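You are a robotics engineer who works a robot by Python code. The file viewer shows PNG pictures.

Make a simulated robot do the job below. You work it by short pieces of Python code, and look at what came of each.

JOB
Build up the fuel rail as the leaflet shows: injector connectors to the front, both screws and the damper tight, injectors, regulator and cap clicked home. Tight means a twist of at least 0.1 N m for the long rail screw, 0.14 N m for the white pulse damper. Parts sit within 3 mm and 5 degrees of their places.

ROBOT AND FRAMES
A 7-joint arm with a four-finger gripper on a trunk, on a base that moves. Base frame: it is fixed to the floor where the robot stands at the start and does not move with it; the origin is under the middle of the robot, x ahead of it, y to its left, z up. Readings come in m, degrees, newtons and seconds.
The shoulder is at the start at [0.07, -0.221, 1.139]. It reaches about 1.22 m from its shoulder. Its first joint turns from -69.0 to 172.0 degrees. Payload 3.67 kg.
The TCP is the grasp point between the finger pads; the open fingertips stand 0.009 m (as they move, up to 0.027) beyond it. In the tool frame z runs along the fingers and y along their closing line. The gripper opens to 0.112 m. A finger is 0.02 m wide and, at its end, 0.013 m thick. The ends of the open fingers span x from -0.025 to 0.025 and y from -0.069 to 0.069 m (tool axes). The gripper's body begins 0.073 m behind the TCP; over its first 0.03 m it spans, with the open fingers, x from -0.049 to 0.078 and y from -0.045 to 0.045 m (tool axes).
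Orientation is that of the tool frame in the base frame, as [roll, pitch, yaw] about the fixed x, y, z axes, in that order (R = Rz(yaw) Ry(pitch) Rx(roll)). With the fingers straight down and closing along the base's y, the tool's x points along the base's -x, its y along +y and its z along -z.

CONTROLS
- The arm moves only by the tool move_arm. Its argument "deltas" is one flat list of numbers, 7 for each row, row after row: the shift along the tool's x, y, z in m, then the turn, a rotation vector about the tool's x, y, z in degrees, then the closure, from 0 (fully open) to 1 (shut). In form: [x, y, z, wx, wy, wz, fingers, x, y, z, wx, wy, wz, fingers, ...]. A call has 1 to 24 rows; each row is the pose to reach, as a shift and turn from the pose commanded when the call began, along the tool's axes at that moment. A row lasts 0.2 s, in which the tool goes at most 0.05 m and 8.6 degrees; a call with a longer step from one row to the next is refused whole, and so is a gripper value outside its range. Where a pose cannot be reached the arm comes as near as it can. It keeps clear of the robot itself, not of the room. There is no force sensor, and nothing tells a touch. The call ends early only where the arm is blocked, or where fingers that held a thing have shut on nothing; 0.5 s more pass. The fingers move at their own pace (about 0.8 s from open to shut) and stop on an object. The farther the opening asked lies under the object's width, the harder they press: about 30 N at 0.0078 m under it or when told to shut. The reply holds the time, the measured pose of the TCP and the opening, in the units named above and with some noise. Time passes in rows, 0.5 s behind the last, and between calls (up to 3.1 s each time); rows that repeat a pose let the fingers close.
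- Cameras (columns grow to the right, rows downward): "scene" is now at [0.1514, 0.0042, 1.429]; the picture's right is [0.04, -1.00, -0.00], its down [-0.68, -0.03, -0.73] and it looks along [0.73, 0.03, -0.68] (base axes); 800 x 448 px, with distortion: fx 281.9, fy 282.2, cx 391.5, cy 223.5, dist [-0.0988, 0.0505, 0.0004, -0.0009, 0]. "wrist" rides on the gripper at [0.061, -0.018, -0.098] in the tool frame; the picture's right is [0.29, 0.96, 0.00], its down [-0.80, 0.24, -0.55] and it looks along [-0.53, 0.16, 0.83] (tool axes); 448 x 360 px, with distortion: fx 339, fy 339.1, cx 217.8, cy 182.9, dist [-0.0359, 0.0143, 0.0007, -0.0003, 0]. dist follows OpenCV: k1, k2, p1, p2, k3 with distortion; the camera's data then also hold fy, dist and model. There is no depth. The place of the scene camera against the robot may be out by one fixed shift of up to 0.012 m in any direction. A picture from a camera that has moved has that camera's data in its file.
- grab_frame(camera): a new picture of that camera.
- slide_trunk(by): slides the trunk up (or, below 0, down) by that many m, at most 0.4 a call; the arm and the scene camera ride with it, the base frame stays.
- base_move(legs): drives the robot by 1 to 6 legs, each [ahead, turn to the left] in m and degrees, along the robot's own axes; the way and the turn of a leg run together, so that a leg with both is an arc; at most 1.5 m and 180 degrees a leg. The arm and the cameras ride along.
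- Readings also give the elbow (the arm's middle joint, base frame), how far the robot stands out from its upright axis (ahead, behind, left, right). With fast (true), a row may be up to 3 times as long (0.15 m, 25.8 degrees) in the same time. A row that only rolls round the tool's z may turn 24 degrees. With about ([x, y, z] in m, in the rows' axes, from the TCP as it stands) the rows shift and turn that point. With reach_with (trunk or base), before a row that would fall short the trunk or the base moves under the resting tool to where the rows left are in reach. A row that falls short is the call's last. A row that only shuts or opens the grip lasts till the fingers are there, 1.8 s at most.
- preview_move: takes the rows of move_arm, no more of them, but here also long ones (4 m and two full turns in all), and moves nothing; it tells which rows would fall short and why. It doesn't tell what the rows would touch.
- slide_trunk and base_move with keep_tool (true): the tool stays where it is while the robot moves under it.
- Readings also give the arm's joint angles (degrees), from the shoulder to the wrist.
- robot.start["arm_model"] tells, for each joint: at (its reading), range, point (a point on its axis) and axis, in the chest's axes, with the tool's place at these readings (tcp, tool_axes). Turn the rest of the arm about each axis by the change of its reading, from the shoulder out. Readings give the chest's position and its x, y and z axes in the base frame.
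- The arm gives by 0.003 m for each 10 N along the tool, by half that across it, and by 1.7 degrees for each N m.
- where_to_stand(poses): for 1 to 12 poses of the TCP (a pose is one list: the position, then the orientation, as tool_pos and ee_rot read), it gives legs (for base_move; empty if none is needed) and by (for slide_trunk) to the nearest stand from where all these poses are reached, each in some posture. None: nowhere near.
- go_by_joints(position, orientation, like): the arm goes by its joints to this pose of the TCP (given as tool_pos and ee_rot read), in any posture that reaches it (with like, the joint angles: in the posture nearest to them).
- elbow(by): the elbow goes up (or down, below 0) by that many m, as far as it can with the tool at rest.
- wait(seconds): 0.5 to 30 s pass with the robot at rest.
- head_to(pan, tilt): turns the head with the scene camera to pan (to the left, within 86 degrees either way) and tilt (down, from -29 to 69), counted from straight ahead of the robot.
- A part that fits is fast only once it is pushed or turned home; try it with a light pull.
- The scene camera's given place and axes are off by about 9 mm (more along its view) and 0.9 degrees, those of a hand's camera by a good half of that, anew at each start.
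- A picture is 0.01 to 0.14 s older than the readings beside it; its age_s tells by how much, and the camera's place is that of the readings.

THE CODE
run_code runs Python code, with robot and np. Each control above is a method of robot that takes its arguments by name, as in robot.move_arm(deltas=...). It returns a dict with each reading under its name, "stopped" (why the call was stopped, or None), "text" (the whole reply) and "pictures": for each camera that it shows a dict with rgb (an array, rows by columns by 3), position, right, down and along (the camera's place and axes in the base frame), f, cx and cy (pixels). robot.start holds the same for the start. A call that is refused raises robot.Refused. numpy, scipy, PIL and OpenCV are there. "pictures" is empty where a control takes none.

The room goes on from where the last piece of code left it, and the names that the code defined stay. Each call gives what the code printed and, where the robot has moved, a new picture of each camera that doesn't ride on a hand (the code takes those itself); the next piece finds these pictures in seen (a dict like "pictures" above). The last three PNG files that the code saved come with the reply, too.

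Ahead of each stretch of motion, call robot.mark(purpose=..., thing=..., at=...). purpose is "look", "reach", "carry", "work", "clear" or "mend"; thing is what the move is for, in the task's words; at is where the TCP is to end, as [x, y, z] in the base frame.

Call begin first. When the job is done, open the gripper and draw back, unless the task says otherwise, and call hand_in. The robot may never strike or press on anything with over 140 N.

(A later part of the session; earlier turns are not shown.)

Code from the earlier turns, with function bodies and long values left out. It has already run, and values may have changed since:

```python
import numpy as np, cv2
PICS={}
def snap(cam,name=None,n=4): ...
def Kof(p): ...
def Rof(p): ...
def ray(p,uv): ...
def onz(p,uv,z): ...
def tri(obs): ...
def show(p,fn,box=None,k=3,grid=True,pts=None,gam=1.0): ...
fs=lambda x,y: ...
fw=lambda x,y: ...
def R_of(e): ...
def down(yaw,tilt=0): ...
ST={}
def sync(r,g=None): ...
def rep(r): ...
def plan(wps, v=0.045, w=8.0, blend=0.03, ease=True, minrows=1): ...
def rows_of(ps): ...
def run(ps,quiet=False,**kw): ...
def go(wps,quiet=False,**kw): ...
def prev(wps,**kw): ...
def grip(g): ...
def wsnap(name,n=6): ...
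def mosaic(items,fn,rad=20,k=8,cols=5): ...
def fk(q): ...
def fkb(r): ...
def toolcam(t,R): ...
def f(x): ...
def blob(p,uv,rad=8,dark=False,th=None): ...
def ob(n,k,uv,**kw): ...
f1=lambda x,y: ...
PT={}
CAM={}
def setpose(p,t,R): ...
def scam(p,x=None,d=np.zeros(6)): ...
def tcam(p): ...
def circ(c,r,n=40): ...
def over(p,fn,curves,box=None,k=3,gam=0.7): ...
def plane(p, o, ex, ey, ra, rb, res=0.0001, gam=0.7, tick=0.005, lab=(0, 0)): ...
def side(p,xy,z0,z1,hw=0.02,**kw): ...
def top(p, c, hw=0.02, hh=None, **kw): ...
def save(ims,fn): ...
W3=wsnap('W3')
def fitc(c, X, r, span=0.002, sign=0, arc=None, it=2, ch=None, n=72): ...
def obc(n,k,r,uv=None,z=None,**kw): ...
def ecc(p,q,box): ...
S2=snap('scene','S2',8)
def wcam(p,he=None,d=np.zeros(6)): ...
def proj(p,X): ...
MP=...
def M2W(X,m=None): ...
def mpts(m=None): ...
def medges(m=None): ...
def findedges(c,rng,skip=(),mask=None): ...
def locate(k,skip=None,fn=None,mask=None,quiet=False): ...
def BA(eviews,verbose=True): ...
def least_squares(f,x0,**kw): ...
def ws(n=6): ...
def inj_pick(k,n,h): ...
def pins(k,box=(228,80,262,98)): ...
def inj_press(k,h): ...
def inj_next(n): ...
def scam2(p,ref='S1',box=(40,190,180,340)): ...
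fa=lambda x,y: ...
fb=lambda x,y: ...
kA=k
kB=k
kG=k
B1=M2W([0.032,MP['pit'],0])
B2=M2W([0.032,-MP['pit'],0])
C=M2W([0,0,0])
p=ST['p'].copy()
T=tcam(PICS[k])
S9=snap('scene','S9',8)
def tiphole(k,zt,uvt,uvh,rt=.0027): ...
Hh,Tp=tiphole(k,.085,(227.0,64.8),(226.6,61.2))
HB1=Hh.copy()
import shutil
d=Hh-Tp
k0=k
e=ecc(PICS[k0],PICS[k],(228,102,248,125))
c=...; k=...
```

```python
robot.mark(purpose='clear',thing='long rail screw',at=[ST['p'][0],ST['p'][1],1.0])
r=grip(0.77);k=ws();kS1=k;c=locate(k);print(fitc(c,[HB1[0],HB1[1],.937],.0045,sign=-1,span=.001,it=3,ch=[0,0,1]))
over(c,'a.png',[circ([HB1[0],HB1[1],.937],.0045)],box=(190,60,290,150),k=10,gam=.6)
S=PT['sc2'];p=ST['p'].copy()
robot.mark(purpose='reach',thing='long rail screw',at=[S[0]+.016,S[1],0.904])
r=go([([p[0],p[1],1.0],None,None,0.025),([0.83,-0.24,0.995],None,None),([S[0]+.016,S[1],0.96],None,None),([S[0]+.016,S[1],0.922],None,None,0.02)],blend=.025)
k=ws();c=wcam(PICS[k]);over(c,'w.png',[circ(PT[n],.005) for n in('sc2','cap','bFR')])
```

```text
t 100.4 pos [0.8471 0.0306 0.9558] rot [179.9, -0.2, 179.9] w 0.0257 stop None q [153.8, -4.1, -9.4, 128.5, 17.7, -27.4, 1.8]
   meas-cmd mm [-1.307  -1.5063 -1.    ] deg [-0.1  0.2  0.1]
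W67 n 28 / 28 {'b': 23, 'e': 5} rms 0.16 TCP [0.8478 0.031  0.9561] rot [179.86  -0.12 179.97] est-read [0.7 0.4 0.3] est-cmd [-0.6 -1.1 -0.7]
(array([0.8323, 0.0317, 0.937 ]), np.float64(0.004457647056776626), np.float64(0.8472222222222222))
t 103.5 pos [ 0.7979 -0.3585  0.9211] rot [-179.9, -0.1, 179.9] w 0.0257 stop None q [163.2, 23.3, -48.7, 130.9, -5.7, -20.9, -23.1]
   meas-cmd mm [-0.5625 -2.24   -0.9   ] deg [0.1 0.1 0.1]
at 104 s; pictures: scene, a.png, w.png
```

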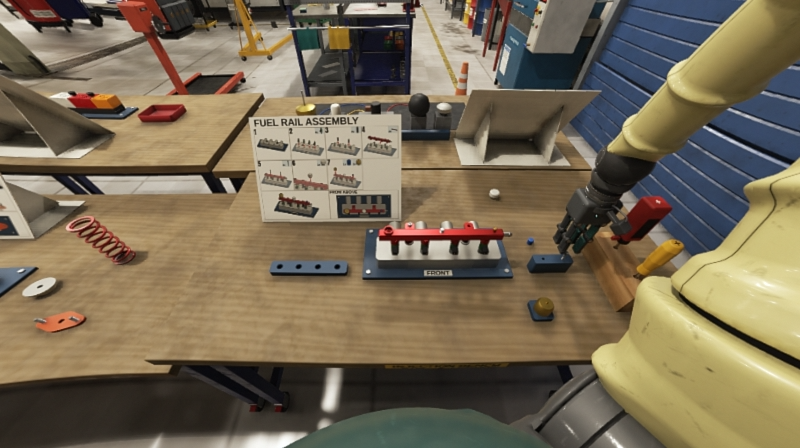

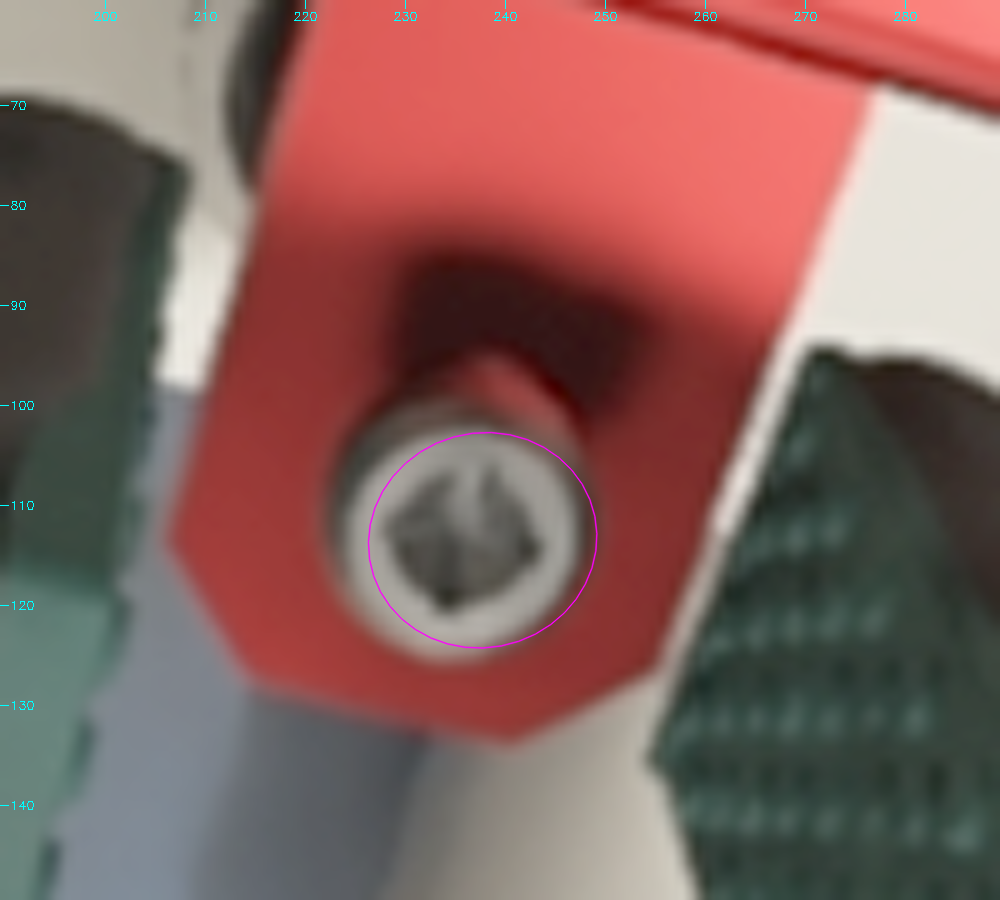

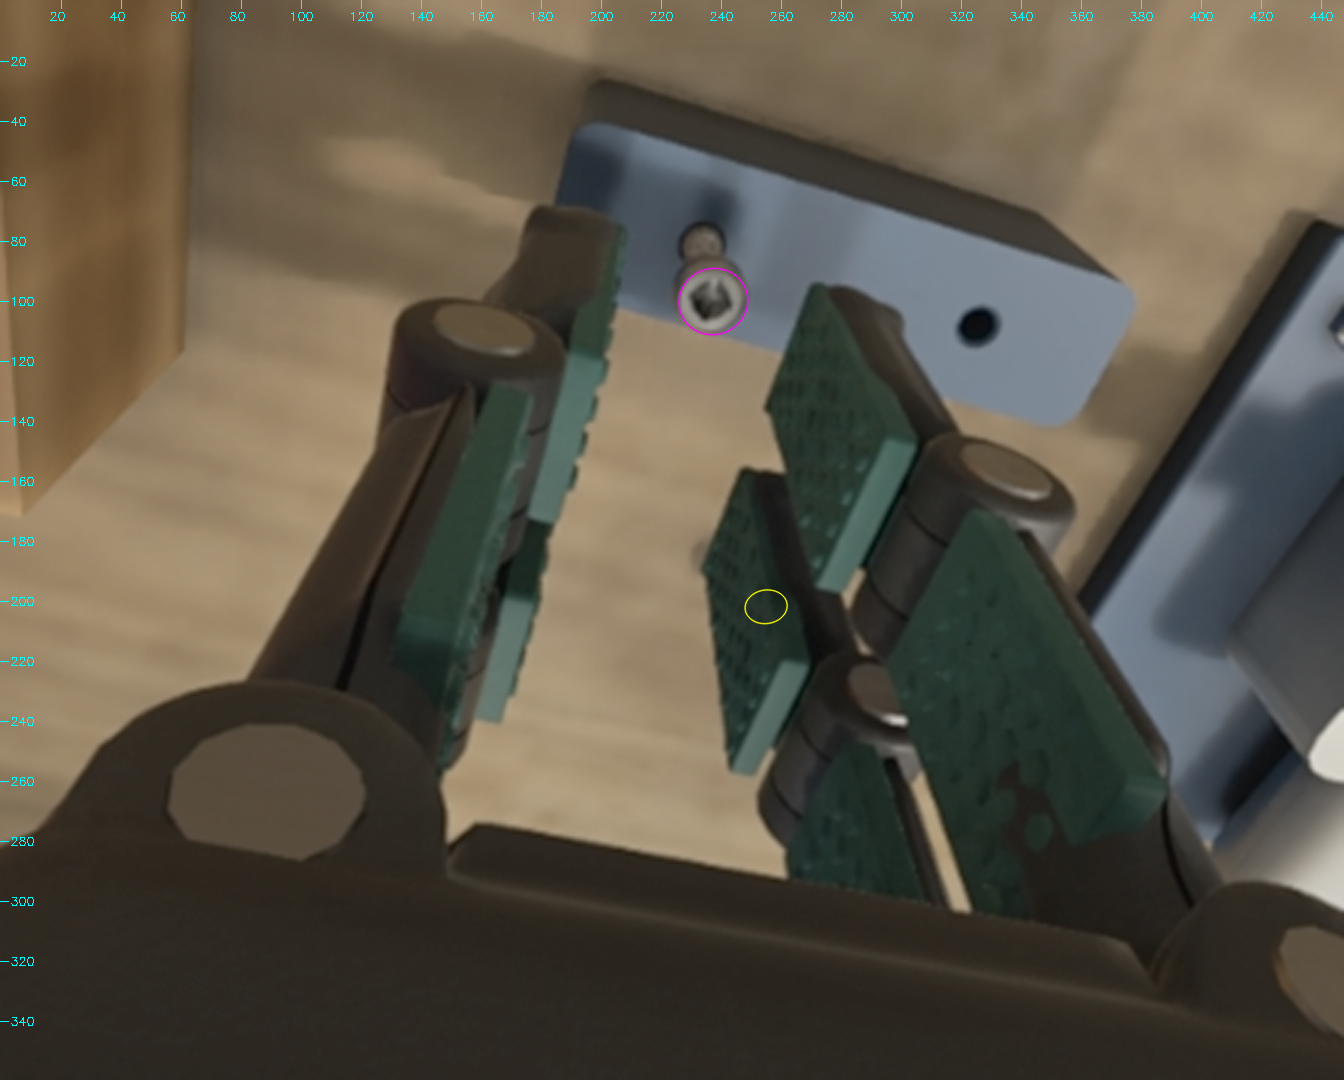

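```python
X,rr,q=fitc(c,S,.0045,sign=-1,span=.0008,it=3);print(X,rr,q);ST['p']=(PICS[k]['tp']*4+ST['p'])/5
r=go([([X[0]+0.016,X[1],S[2]+0.019],None,0.80)],v=0.009)
k=ws();Y,rr,q=fitc(tcam(PICS[k]),[.016,0,.019],.0045,sign=-1,span=.0012,it=3);print(Y,rr,q);assert abs(Y[1])<.0015 and q>.7
r=grip(1.0);k=ws();assert .009<r['grip_width']<.012
robot.mark(purpose='carry',thing='long rail screw',at=[B2[0]+.016,B2[1],0.957])
p=ST['p'].copy()
r=go([([p[0],p[1],0.96],None,None,0.018),([p[0],p[1],1.0],None,None,0.04),([B2[0]+.01,-0.25,1.055],None,None),([B2[0]+.017,B2[1],1.05],None,None),([B2[0]+.017,B2[1],1.026],None,None,0.015)],blend=0.03)
k=ws();c=locate(k);over(c,'w.png',[circ(B2+[0,0,.058],.0039),circ(C+[0,0,.0835],.004),circ(M2W([0,-.1215,.0855]),.003)])
T=tcam(PICS[k]);over(T,'a.png',[circ([.016,0,.0185],.0045),np.array([[.016,0,.0175],[.016,0,.085]]),circ([.016,0,.085],.0027)],box=(190,40,280,130),k=11,gam=.55)
```

```text
[ 0.7824 -0.3567  0.8855] 0.004432649653584112 1.0
t 104.6 pos [ 0.7995 -0.3566  0.9026] rot [-179.9, -0.2, 179.9] w 0.0224 stop None q [161.6, 24.7, -48.1, 130.9, -5.7, -18.9, -23.0]
   meas-cmd mm [ 1.137   0.1421 -1.919 ] deg [0.1 0.2 0.1]
[0.0156 0.0012 0.019 ] 0.004510058759748018 1.0
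t 105.1 pos [ 0.7999 -0.3568  0.9029] rot [-179.9, -0.2, 179.9] w 0.011 stop None q [161.7, 24.7, -48.1, 130.8, -5.7, -19.0, -23.0]
   meas-cmd mm [ 1.537  -0.0579 -1.619 ] deg [0.1 0.2 0.1]
t 108.3 pos [ 0.8496 -0.111   1.0252] rot [-179.9, -0.2, 179.9] w 0.011 stop None q [160.2, -4.1, -27.7, 130.2, 21.6, -35.9, -18.7]
   meas-cmd mm [-0.423   1.4301 -0.8   ] deg [0.1 0.2 0.1]
W71 n 56 / 58 {'b': 47, 'e': 3, 'f': 6} rms 0.18 TCP [ 0.8495 -0.11    1.0262] rot [ 179.93   -0.22 -179.9 ] est-read [-0.1  1.   1. ] est-cmd [-0.5  2.4  0.2]
at 108 s; pictures: scene, w.png, a.png
```

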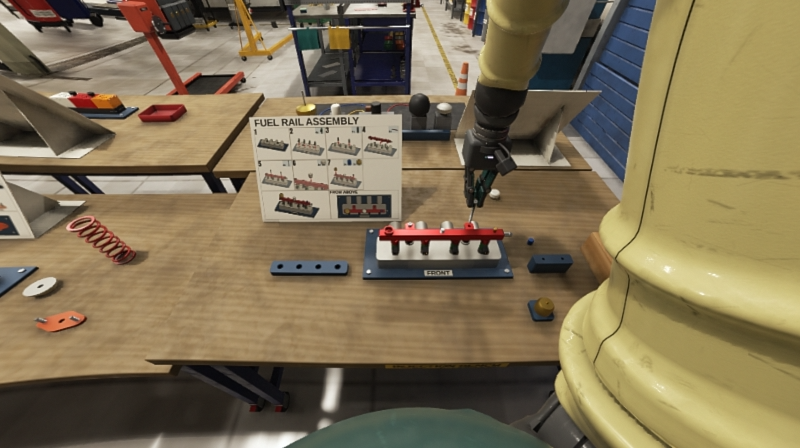

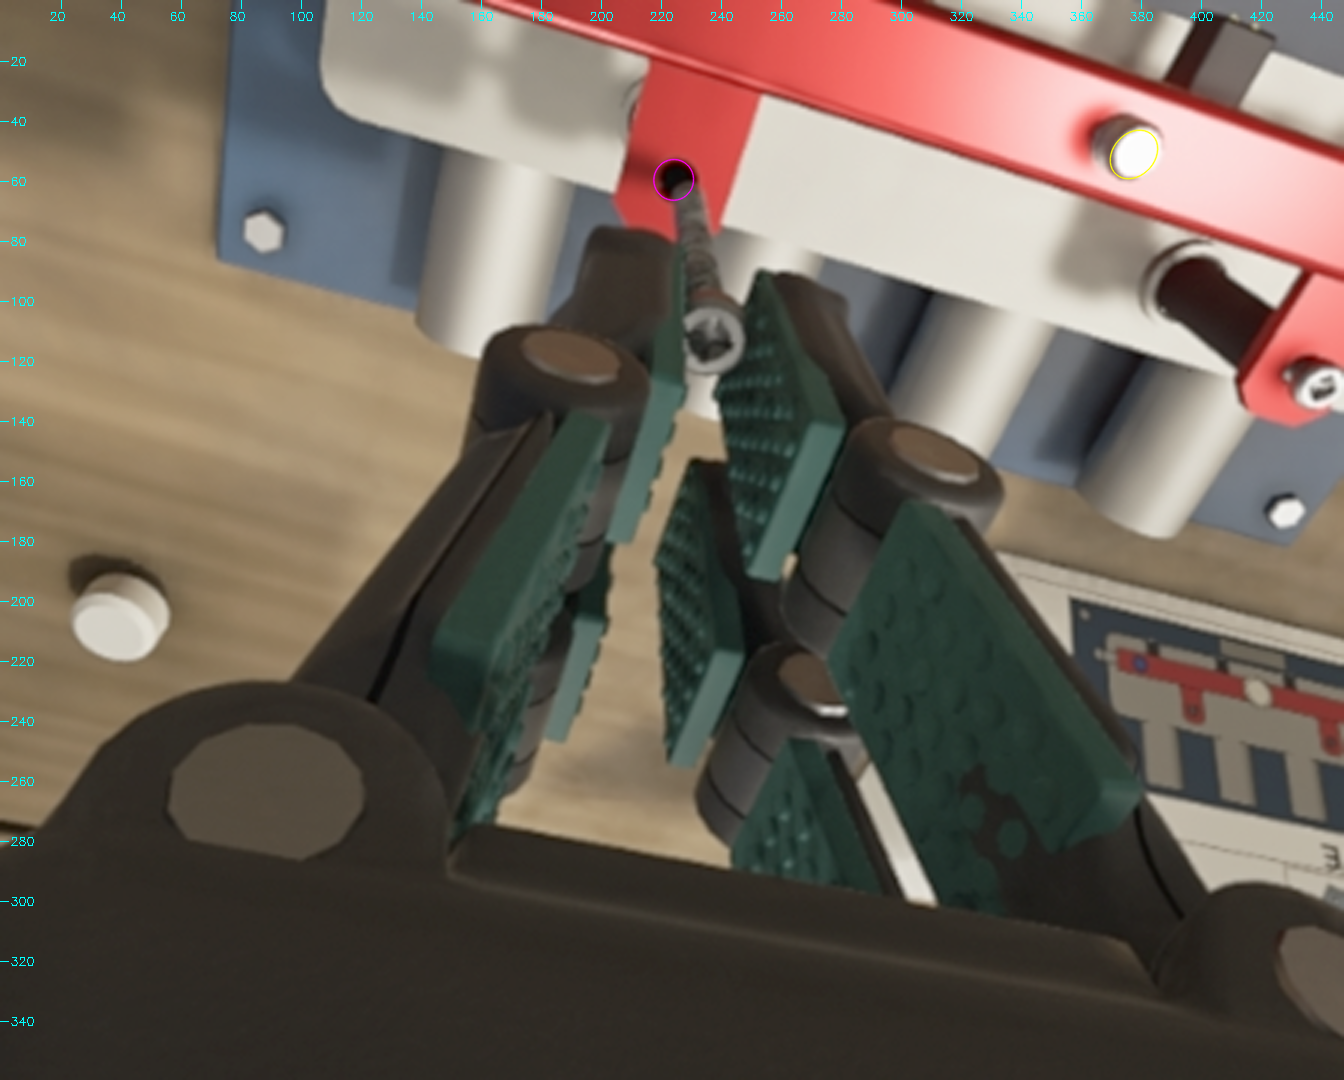

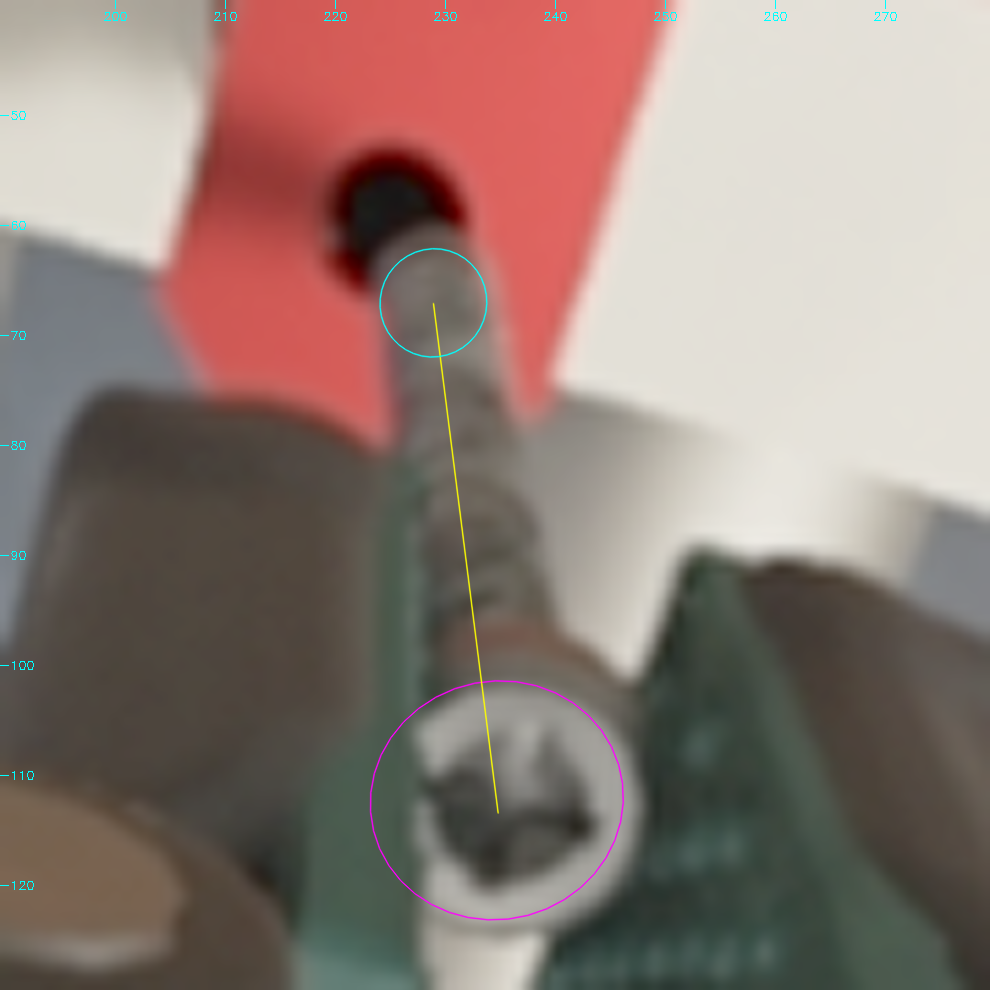

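```python
kD0=k
Hh,Tp=tiphole(k,.085,(228.7,64.7),(225.3,59.2));HB2=Hh.copy();d=Hh-Tp;print(Hh-B2)
r=go([(ST['p']+[d[0],d[1],d[2]+0.003],None,None)],v=0.005)
k=ws();c=locate(k);Hh,Tp=tiphole(k,.085,(228.7,64.7),proj(c,HB2));d=Hh-Tp
assert np.linalg.norm(d[:2])<.0013
ST['p']=c['ep'].copy();k0=k
r=go([(ST['p']+[d[0]*.8,d[1]*.8,-.003],None,None),(ST['p']+[d[0]*.8-.0002,d[1]*.8,-.014],None,None)],v=0.005,blend=0)
k=ws();c=locate(k);e=ecc(PICS[k0],PICS[k],(228,102,248,125));print(e)
if c['ep'][2]-ST['p'][2]<.002 and np.abs(e[0]).max()<1:
    r=go([([HB2[0]+.0163,HB2[1]-.0002,0.9568],None,None)],v=0.009)
    k=ws();c=locate(k);print(ecc(PICS[k0],PICS[k],(228,102,248,125)))
over(c,'w.png',[circ(HB2,.0039),circ(M2W([0,-.1215,.0855]),.003)])
```

```text
hole [ 0.8328 -0.1118  0.928 ] 0.0038889867711124778 0.8472222222222222 tip [ 0.832  -0.1104  0.9412] to go mm [  0.8107  -1.3447 -13.1677]
[-0.0002  0.0007  0.0584]
t 109.3 pos [ 0.8518 -0.1136  1.0159] rot [-179.9, -0.2, 179.9] w 0.011 stop None q [159.3, -3.2, -27.6, 130.2, 21.6, -34.7, -19.0]
   meas-cmd mm [0.9662 0.1748 0.0677] deg [0.1 0.2 0.1]
W72 n 52 / 53 {'b': 47, 'e': 3, 'f': 2} rms 0.14 TCP [ 0.8515 -0.1128  1.0165] rot [ 179.98   -0.25 -179.96] est-read [-0.3  0.8  0.6] est-cmd [0.7 0.9 0.6]
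hole [ 0.833  -0.1117  0.928 ] 0.004121667427527879 1.0 tip [ 0.8339 -0.1133  0.9315] to go mm [-0.9734  1.5726 -3.4705]
Traceback (most recent call last):
  File "code63", line 5, in <module>
    assert np.linalg.norm(d[:2])<.0013
           ^^^^^^^^^^^^^^^^^^^^^^^^^^^
AssertionError
at 109 s; pictures: scene, a.png
```

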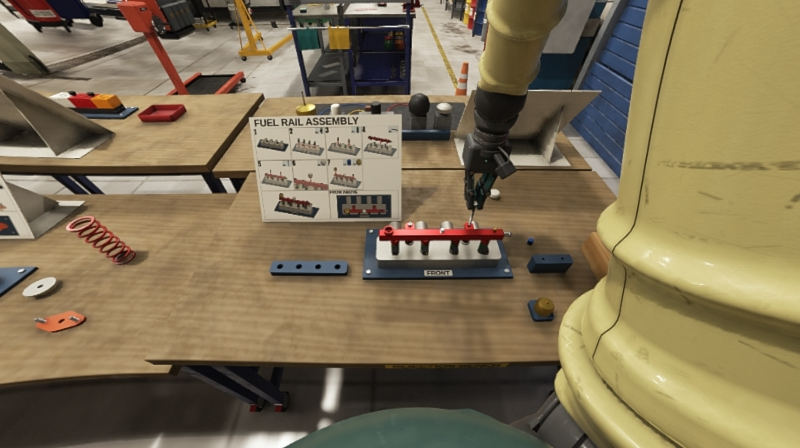

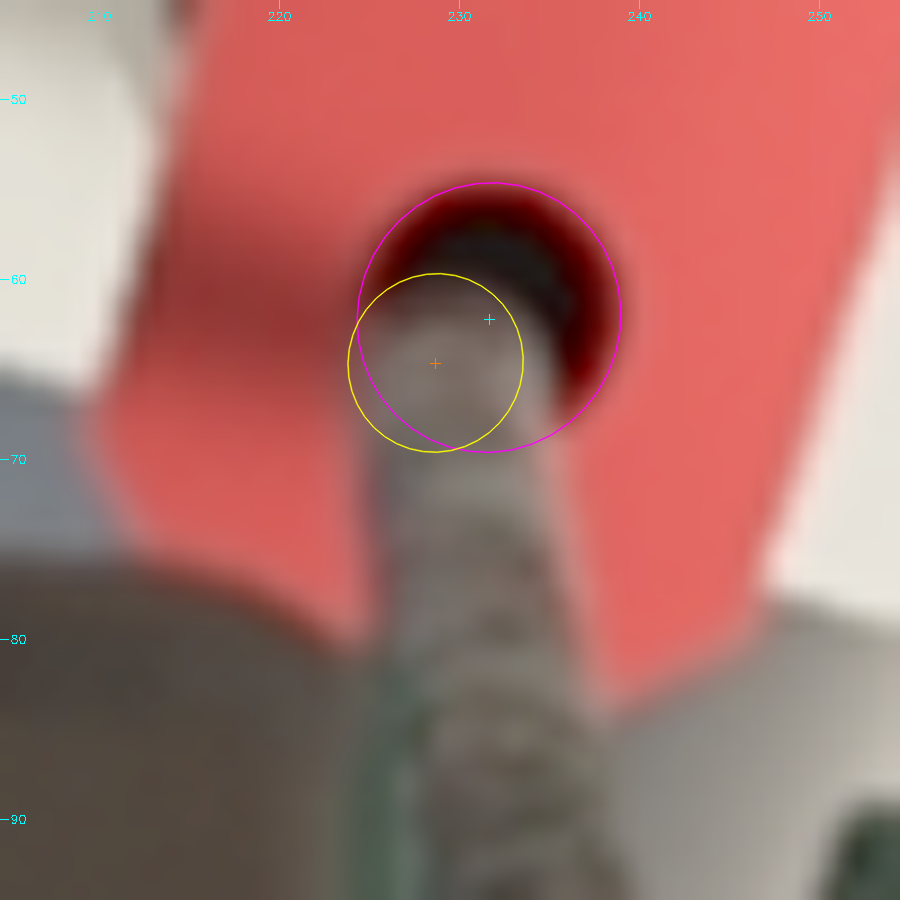

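```python
r=go([(ST['p']+[d[0]*.8,d[1]*.8,-.0015],None,None)],v=0.005)
k=ws();c=locate(k);Hh,Tp=tiphole(k,.085,(229.0,64.8),proj(c,HB2));d=Hh-Tp
assert np.linalg.norm(d[:2])<.0012
ST['p']=c['ep'].copy();k0=k
r=go([(ST['p']+[d[0]*.7,d[1]*.7,-.002],None,None),(ST['p']+[d[0]*.7-.0002,d[1]*.7,-.012],None,None)],v=0.005,blend=0)
k=ws();c=locate(k);e=ecc(PICS[k0],PICS[k],(228,102,248,125));print(e)
if c['ep'][2]-ST['p'][2]<.002 and np.abs(e[0]).max()<1:
    r=go([([HB2[0]+.0163,HB2[1]-.0002,0.9568],None,None)],v=0.009)
    k=ws();c=locate(k);print(ecc(PICS[k0],PICS[k],(228,102,248,125)))
over(c,'w.png',[circ(HB2,.0039),circ(M2W([0,-.1215,.0855]),.003)])
```

```text
t 110.0 pos [ 0.8499 -0.1102  1.0148] rot [-179.9, -0.2, 179.9] w 0.011 stop None q [159.3, -3.3, -27.4, 130.4, 21.7, -34.5, -18.9]
   meas-cmd mm [-0.155   2.3167  0.4677] deg [0.1 0.2 0.1]
W73 n 55 / 55 {'b': 48, 'e': 3, 'f': 4} rms 0.16 TCP [ 0.85   -0.1106  1.0158] rot [-179.87   -0.18 -179.98] est-read [ 0.1 -0.4  1. ] est-cmd [-0.   1.9  1.4]
hole [ 0.8329 -0.1114  0.928 ] 0.004181230118059683 1.0 tip [ 0.8326 -0.1111  0.9308] to go mm [ 0.349  -0.2637 -2.7666]
t 111.3 pos [ 0.8502 -0.1109  1.0034] rot [-179.9, -0.2, 179.9] w 0.011 stop None q [158.3, -2.4, -27.0, 130.7, 22.0, -32.8, -19.1]
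   meas-cmd mm [ 0.1117 -0.1107 -0.3666] deg [0.1 0.2 0.1]
W74 n 53 / 55 {'b': 47, 'e': 4, 'f': 2} rms 0.20 TCP [ 0.8495 -0.1116  1.0038] rot [-179.81   -0.3   179.97] est-read [-0.7 -0.7  0.4] est-cmd [-0.6 -0.8 -0. ]
(array([-0.0288,  0.0169], dtype=float32), 0.999)
t 113.0 pos [ 0.8485 -0.1126  0.9575] rot [-179.9, -0.2, 179.9] w 0.011 stop None q [154.4, 0.9, -25.4, 131.6, 22.7, -26.7, -19.8]
   meas-cmd mm [-0.5782 -0.6418  0.7   ] deg [0.1 0.2 0.1]
W75 n 49 / 49 {'b': 40, 'e': 5, 'f': 4} rms 0.12 TCP [ 0.849  -0.1126  0.9581] rot [-179.9    -0.14 -179.97] est-read [0.5 0.  0.6] est-cmd [-0.1 -0.6  1.3]
(array([0.0044, 0.012 ], dtype=float32), 0.998)
at 113 s; pictures: scene, a.png, w.png
```

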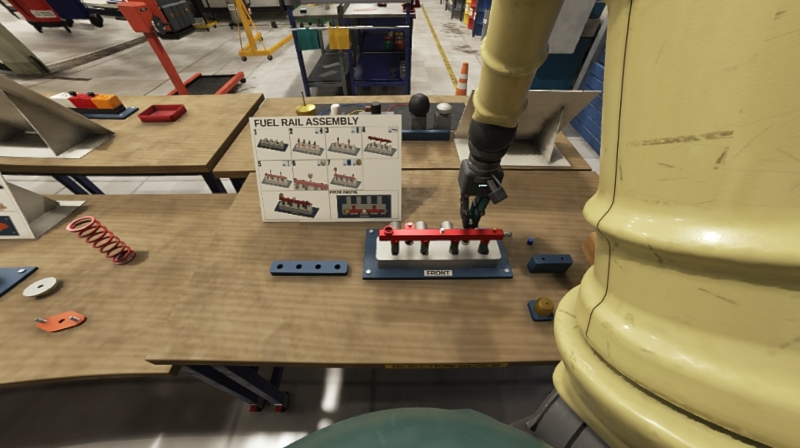

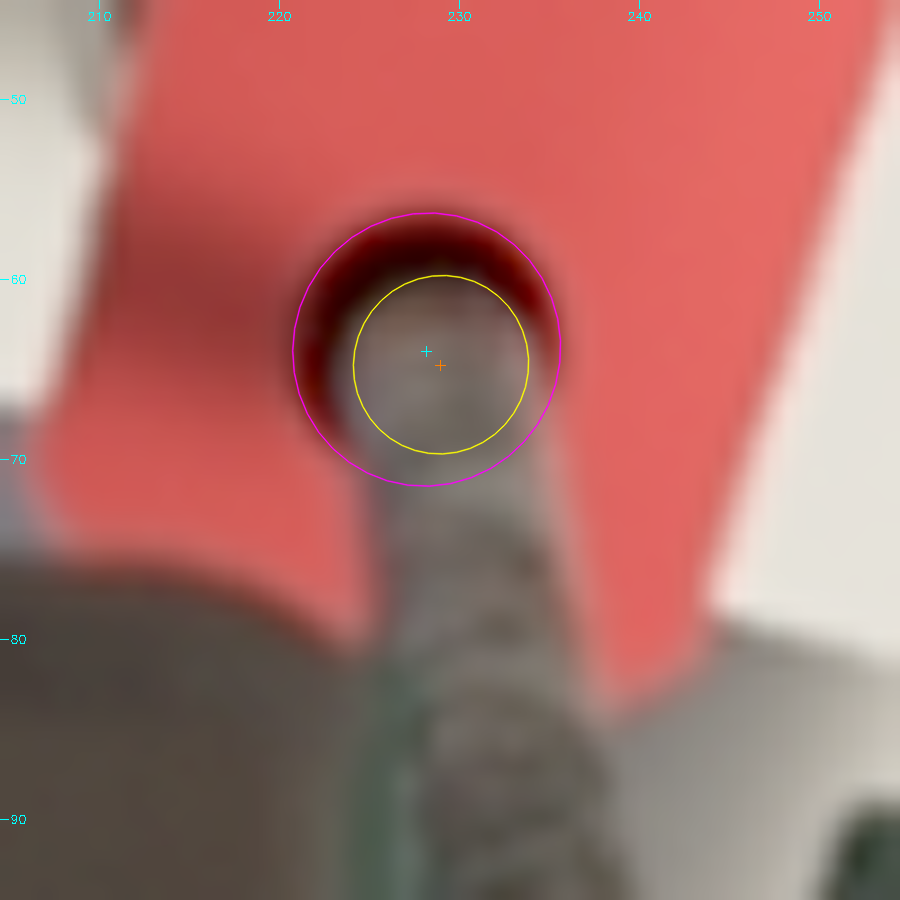

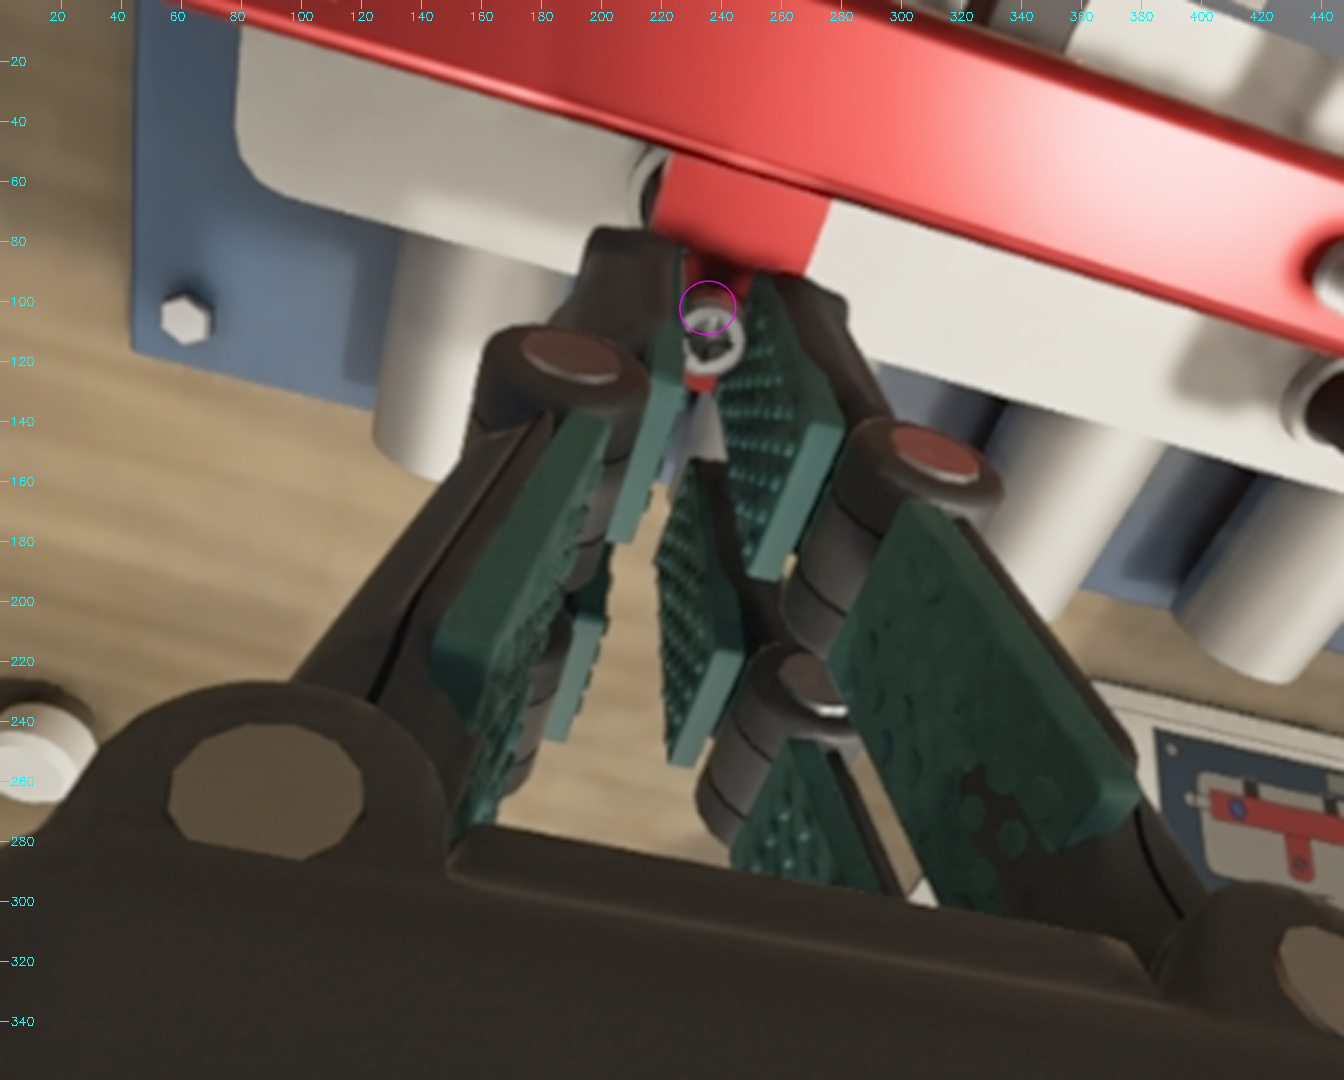

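```python
robot.mark(purpose='clear',thing='long rail screw',at=[ST['p'][0],ST['p'][1],1.0])
r=grip(0.77);k=ws();kS2=k;c=locate(k);print(fitc(c,[HB2[0],HB2[1],.937],.0045,sign=-1,span=.001,it=3,ch=[0,0,1]))
over(c,'a.png',[circ([HB2[0],HB2[1],.937],.0045)],box=(190,60,290,150),k=10,gam=.6)
D=PT['redtop'];p=ST['p'].copy();print(D,PT['redhole'],PT['yeltop'])
robot.mark(purpose='reach',thing='power screwdriver',at=[D[0],D[1],1.0])
wp=[([p[0],p[1],0.995],None,None,0.025),([0.79,-0.28,1.07],None,0.3),([0.745,-0.475,1.10],None,0.0)]
prev(wp,blend=.04);r=go(wp,blend=.04)
k=ws();kD1=k;c=wcam(PICS[k]);over(c,'w.png',[PT[n] for n in('redtop','redhole','yeltop')])
```

```text
t 113.6 pos [ 0.8487 -0.1126  0.9574] rot [179.9, -0.3, -180.0] w 0.0255 stop None q [154.4, 1.0, -25.5, 131.5, 22.7, -26.9, -19.9]
   meas-cmd mm [-0.3782 -0.6418  0.6   ] deg [-0.1  0.3  0. ]
W76 n 44 / 44 {'b': 36, 'e': 5, 'f': 3} rms 0.16 TCP [ 0.8491 -0.1129  0.958 ] rot [ 179.94   -0.25 -179.91] est-read [ 0.4 -0.3  0.6] est-cmd [ 0.  -0.9  1.2]
(array([ 0.833, -0.112,  0.937]), np.float64(0.004474331345773758), np.float64(0.8888888888888888))
[ 0.7944 -0.4856  1.0466] [ 0.7942 -0.4876  0.8912] [ 0.7073 -0.4856  1.0164]
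12 every row is in reach
t 116.6 pos [ 0.7444 -0.4752  1.0997] rot [179.9, 0.1, -179.8] w 0.1122 stop None q [155.8, 5.2, -77.0, 123.3, 30.2, -50.0, -72.4]
   meas-cmd mm [-0.6 -0.2 -0.3] deg [-0.1 -0.1 -0.2]
at 117 s; pictures: scene, a.png, w.png
```

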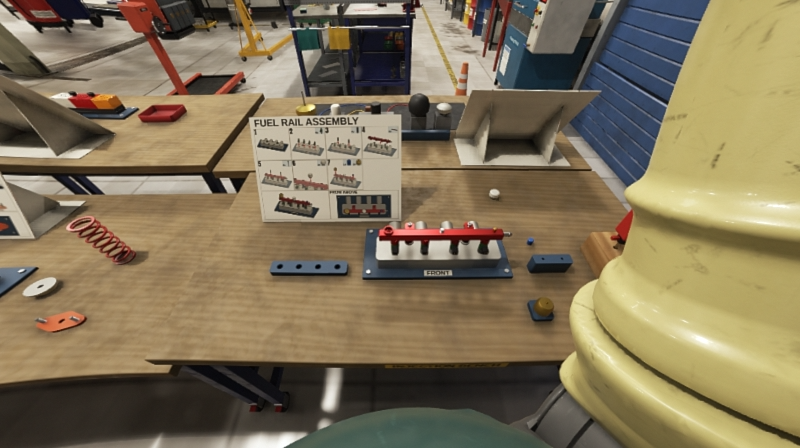

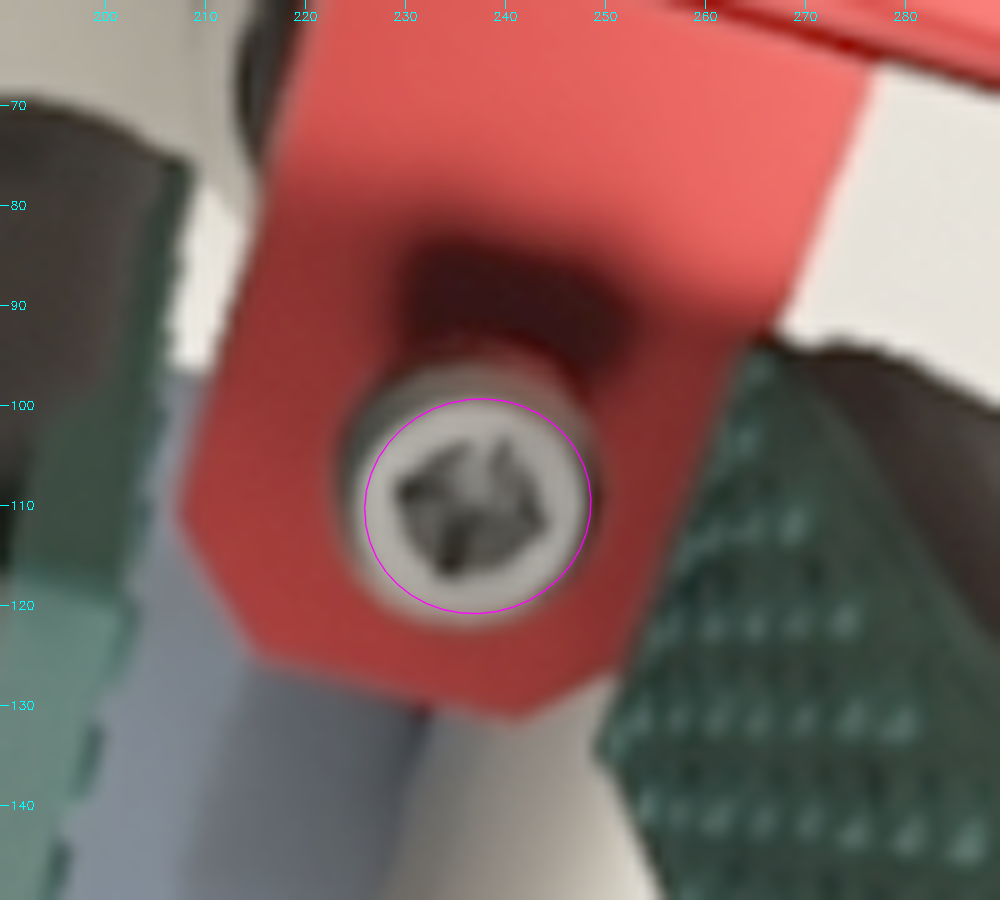

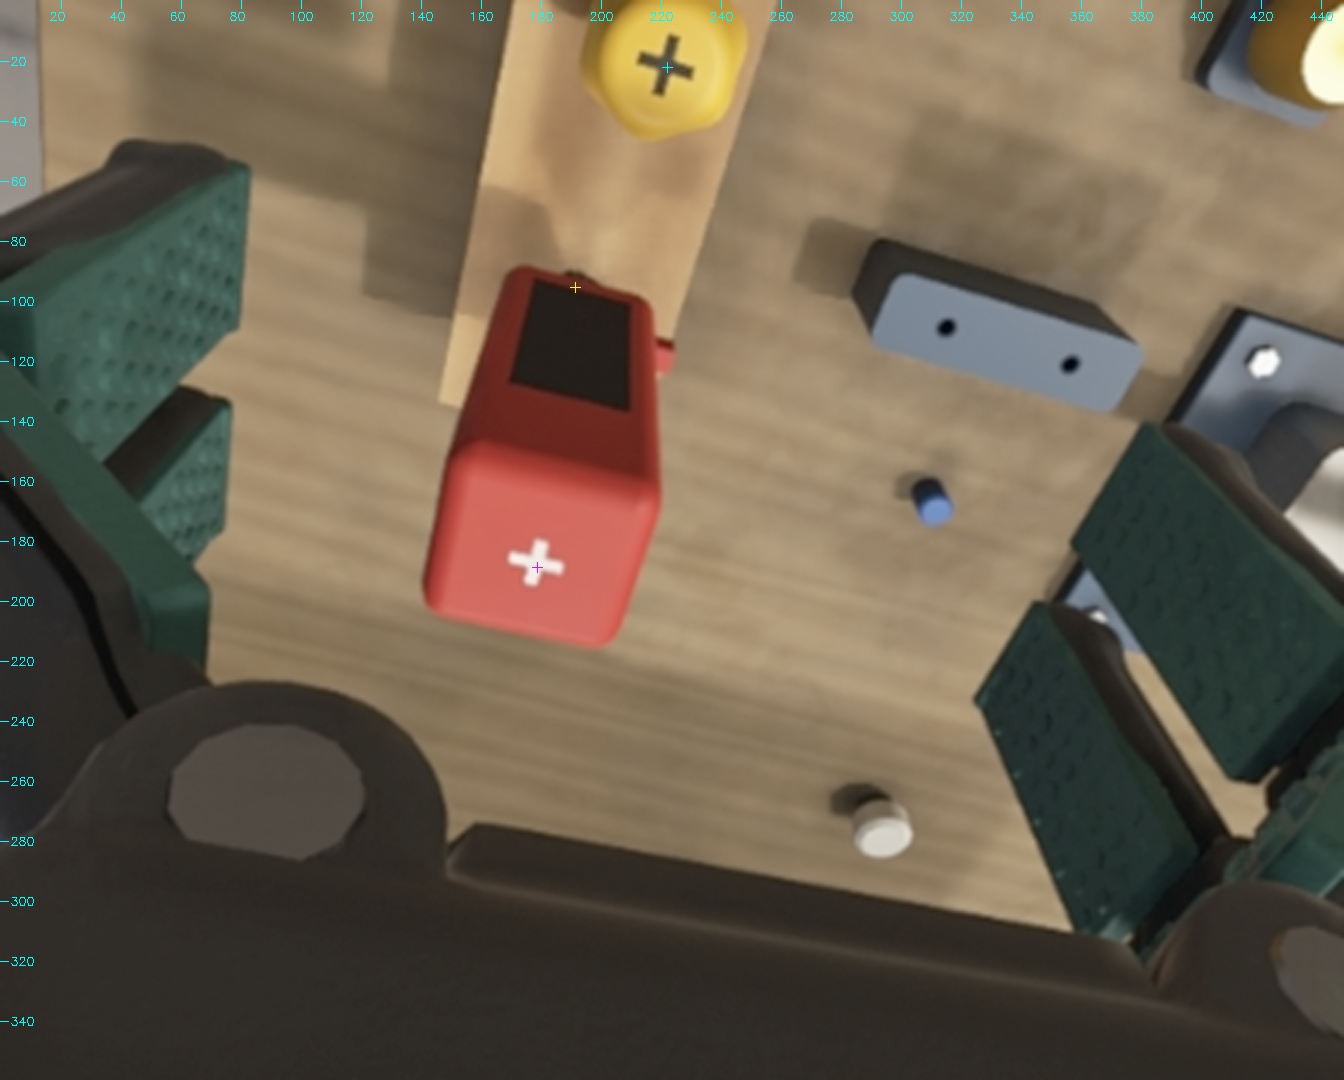

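```python
ob('redtop',k,fw(536,562));ob('yeltop',k,fw(665,66));ob('bFR',k,fw(1264,362),rad=8,th=170);obc('cap',k,.006,uv=fw(935,510),sign=-1,span=.002,ch=[0,0,1])
ob('dam',k,fw(884,837));ob('dam',kD0,fw(113,631));ob('dam','S0',fs(1128,360));ob('dam','S1',(494.3,191.8))
BA(['W0','W2c','W3','W6','W7',kA,kB,kD0],False)
for n in('redtop','yeltop','cap','dam','reg','redhole'): print(n,PT[n])
c=CAM[k];D=PT['redtop'];print(c['ep'])
cs=dict(CAM['S1']);cs['rgb']=S2['rgb']
save([top(c,D-[0,0,.002],.035,res=.00015),plane(c,[D[0]-.022,D[1],0],[0,-1,0],[0,0,1],(-.04,.04),(.88,1.06),res=.0002,tick=.01),plane(CAM['S0'],[D[0]-.022,D[1],0],[0,-1,0],[0,0,1],(-.04,.04),(.88,1.06),res=.0002,tick=.01),plane(cs,[D[0],D[1],0],[0,-1,0],[0,0,1],(-.04,.04),(.88,1.06),res=.0002,tick=.01)],'a.png')
```

```text
cap W77 [311.5661 170.2629] [ 0.8669 -0.3123  0.8344] r 0.0064 q 0.71
HE [ 0.0623 -0.0214 -0.1069] sd [0.4705 0.2756 1.2726] rot [-0.3404  0.055   0.4607] sd [0.081  0.1311 0.0771] scene [ 0.0002 -0.0163  0.0021 -0.0019 -0.0067  0.0052] fing [ 0.4877 -0.0794 -0.9093  0.3185]
{'x': 0.8006, 'y': -0.0405, 'z': 0.8694, 'th': 0.0036, 'xf': -0.0245, 'xb': 0.0521, 'ye': 0.1553, 'pit': 0.072, 'rh': 0.0079, 'l0': -0.0451, 'l1': -0.0287, 'ly': 0.0355, 'lz': -0.0426, 'b0': -0.0351, 'b1': 0.1, 'by': 0.1752, 'bz': -0.0352}
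redtop [ 0.7946 -0.4865  1.0453]
yeltop [ 0.7077 -0.4865  1.015 ]
cap [ 0.8673 -0.3126  0.8338]
dam [ 1.0595 -0.2536  0.8416]
reg [ 0.66   -0.2712  0.8649]
redhole [ 0.7945 -0.4881  0.8899]
[ 0.7446 -0.4756  1.0999]
at 117 s; pictures: a.png
```

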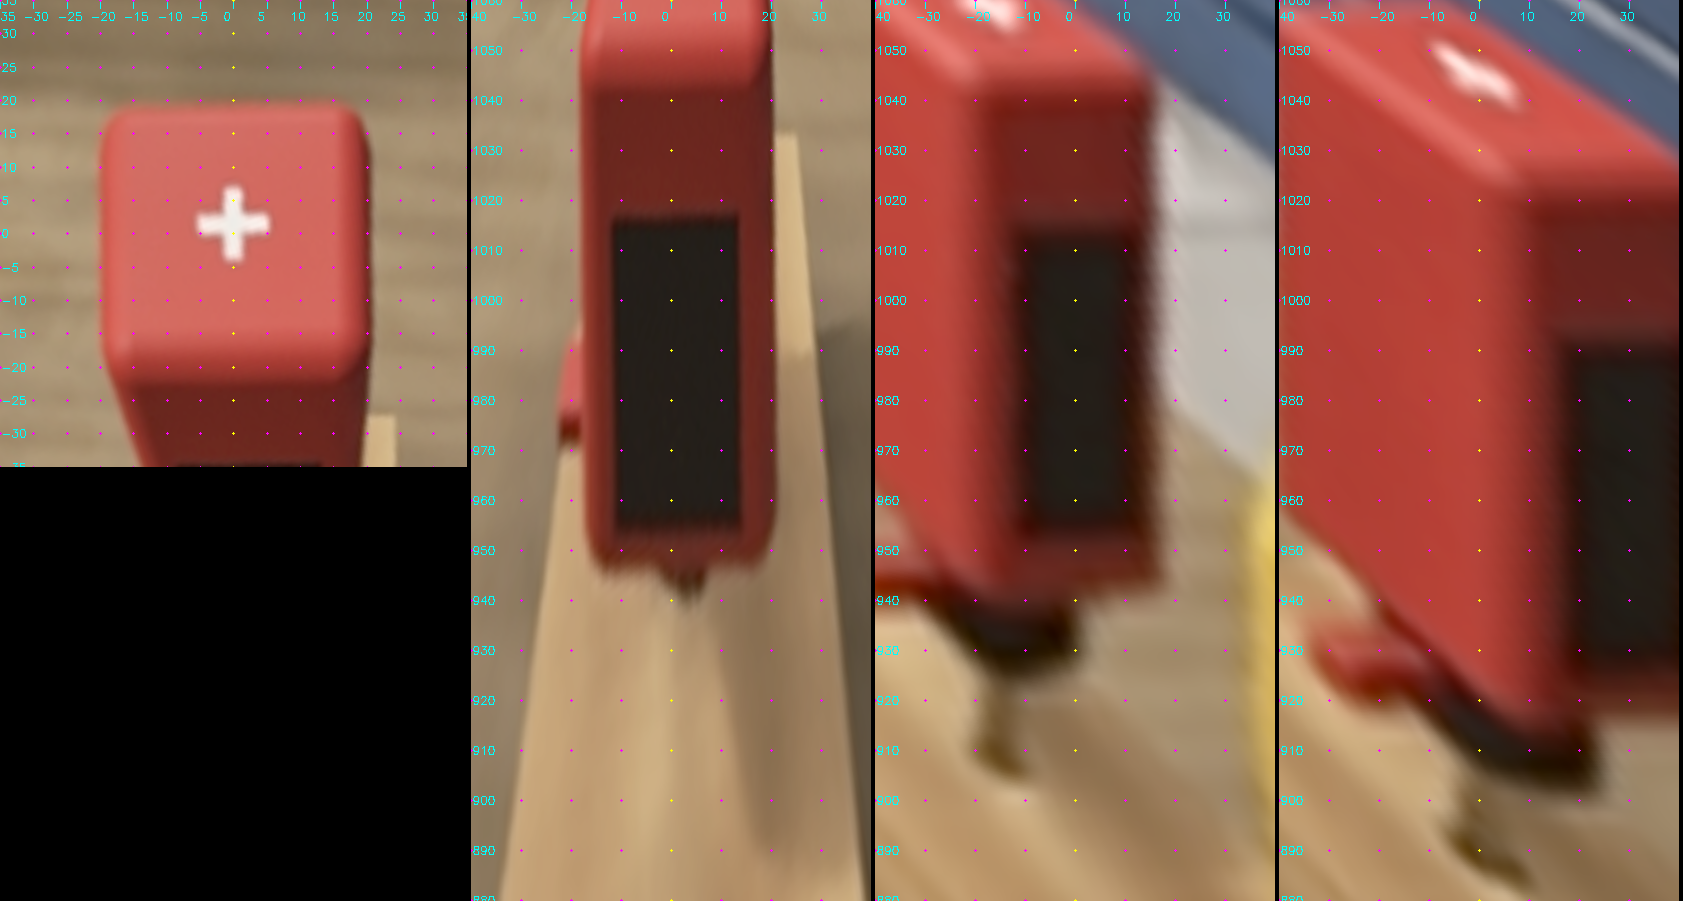

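```python
T=tcam(W3)
for uv in [(1032,525),(1180,790),(458,372),(432,615)]:
    o,d=ray(T,fw(*uv));print(o+d*(0.024-o[0])/d[0])
ST['p']=c['ep'].copy()
G=np.array([D[0]-0.005,D[1]-0.0003,1.02])
r=go([([G[0],G[1],1.08],None,0.3,0.022),(G,None,0.45,0.018)],blend=.02)
k=ws();kD2=k;c=wcam(PICS[k]);over(c,'w.png',[PT[n] for n in('redtop','redhole','cap')])
print(onz(tcam(PICS[k]),proj(c,D),-(D[2]-1.02)))
```

```text
[ 0.024   0.0272 -0.0272]
[ 0.024   0.0265 -0.0604]
[ 0.024  -0.0269 -0.0268]
[ 0.024  -0.0234 -0.0594]
t 118.5 pos [ 0.791  -0.4861  1.0193] rot [-179.9, 0.0, -179.8] w 0.061 stop None q [151.7, 13.0, -70.5, 120.6, 33.9, -42.6, -71.6]
   meas-cmd mm [ 1.3775  0.654  -0.7   ] deg [ 0.1 -0.  -0.2]
[-0.0042 -0.0002 -0.0253]
at 118 s; pictures: scene, w.png
```

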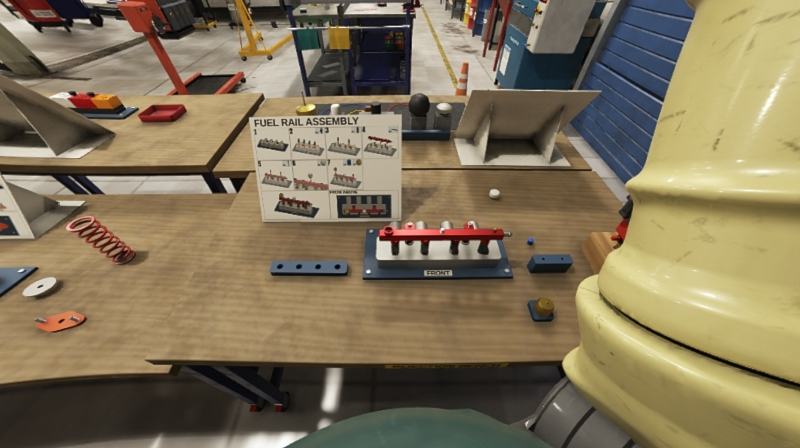

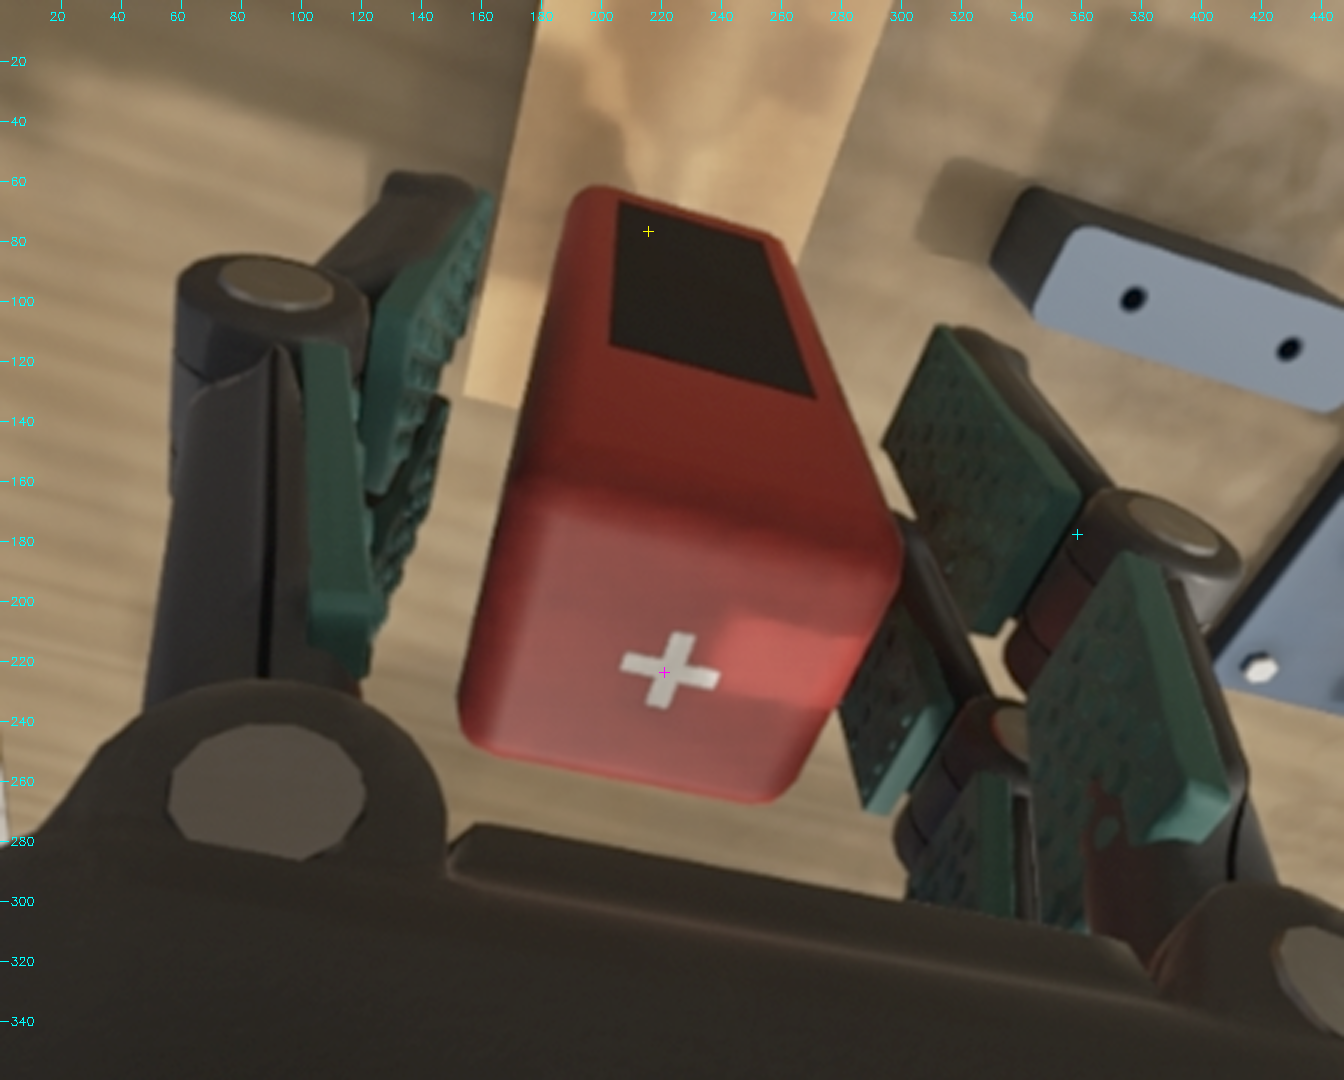

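```python
G=np.array([G[0]-0.0005,G[1]+0.0001,0.989])
r=go([(G,None,0.5)],v=0.015)
k=ws();kD3=k
r=grip(1.0);k=ws();kD4=k;c=wcam(PICS[k]);over(c,'w.png',[PT[n] for n in('redtop','redhole','cap')]+[np.array([PT['redhole'],PT['redhole']-[0,0,.06]])])
print(ecc(PICS[kD3],PICS[kD4],(185,70,290,190)))
GD=(ST['p'].copy(),ST['R'],np.array(r['tool_pos']))
```

```text
t 119.8 pos [ 0.7899 -0.487   0.9878] rot [-180.0, -0.1, -179.8] w 0.0548 stop None q [150.7, 15.5, -68.9, 121.2, 35.6, -39.4, -72.9]
   meas-cmd mm [ 0.7775 -0.346  -1.2   ] deg [ 0.   0.1 -0.2]
t 121.0 pos [ 0.7902 -0.4867  0.9883] rot [179.9, 0.0, -179.7] w 0.0421 stop None q [150.9, 15.5, -68.9, 121.2, 35.5, -39.5, -72.9]
   meas-cmd mm [ 1.0775 -0.046  -0.7   ] deg [-0.1  0.  -0.3]
(array([-2.0115, -2.0153], dtype=float32), 0.948)
at 121 s; pictures: scene, w.png
```

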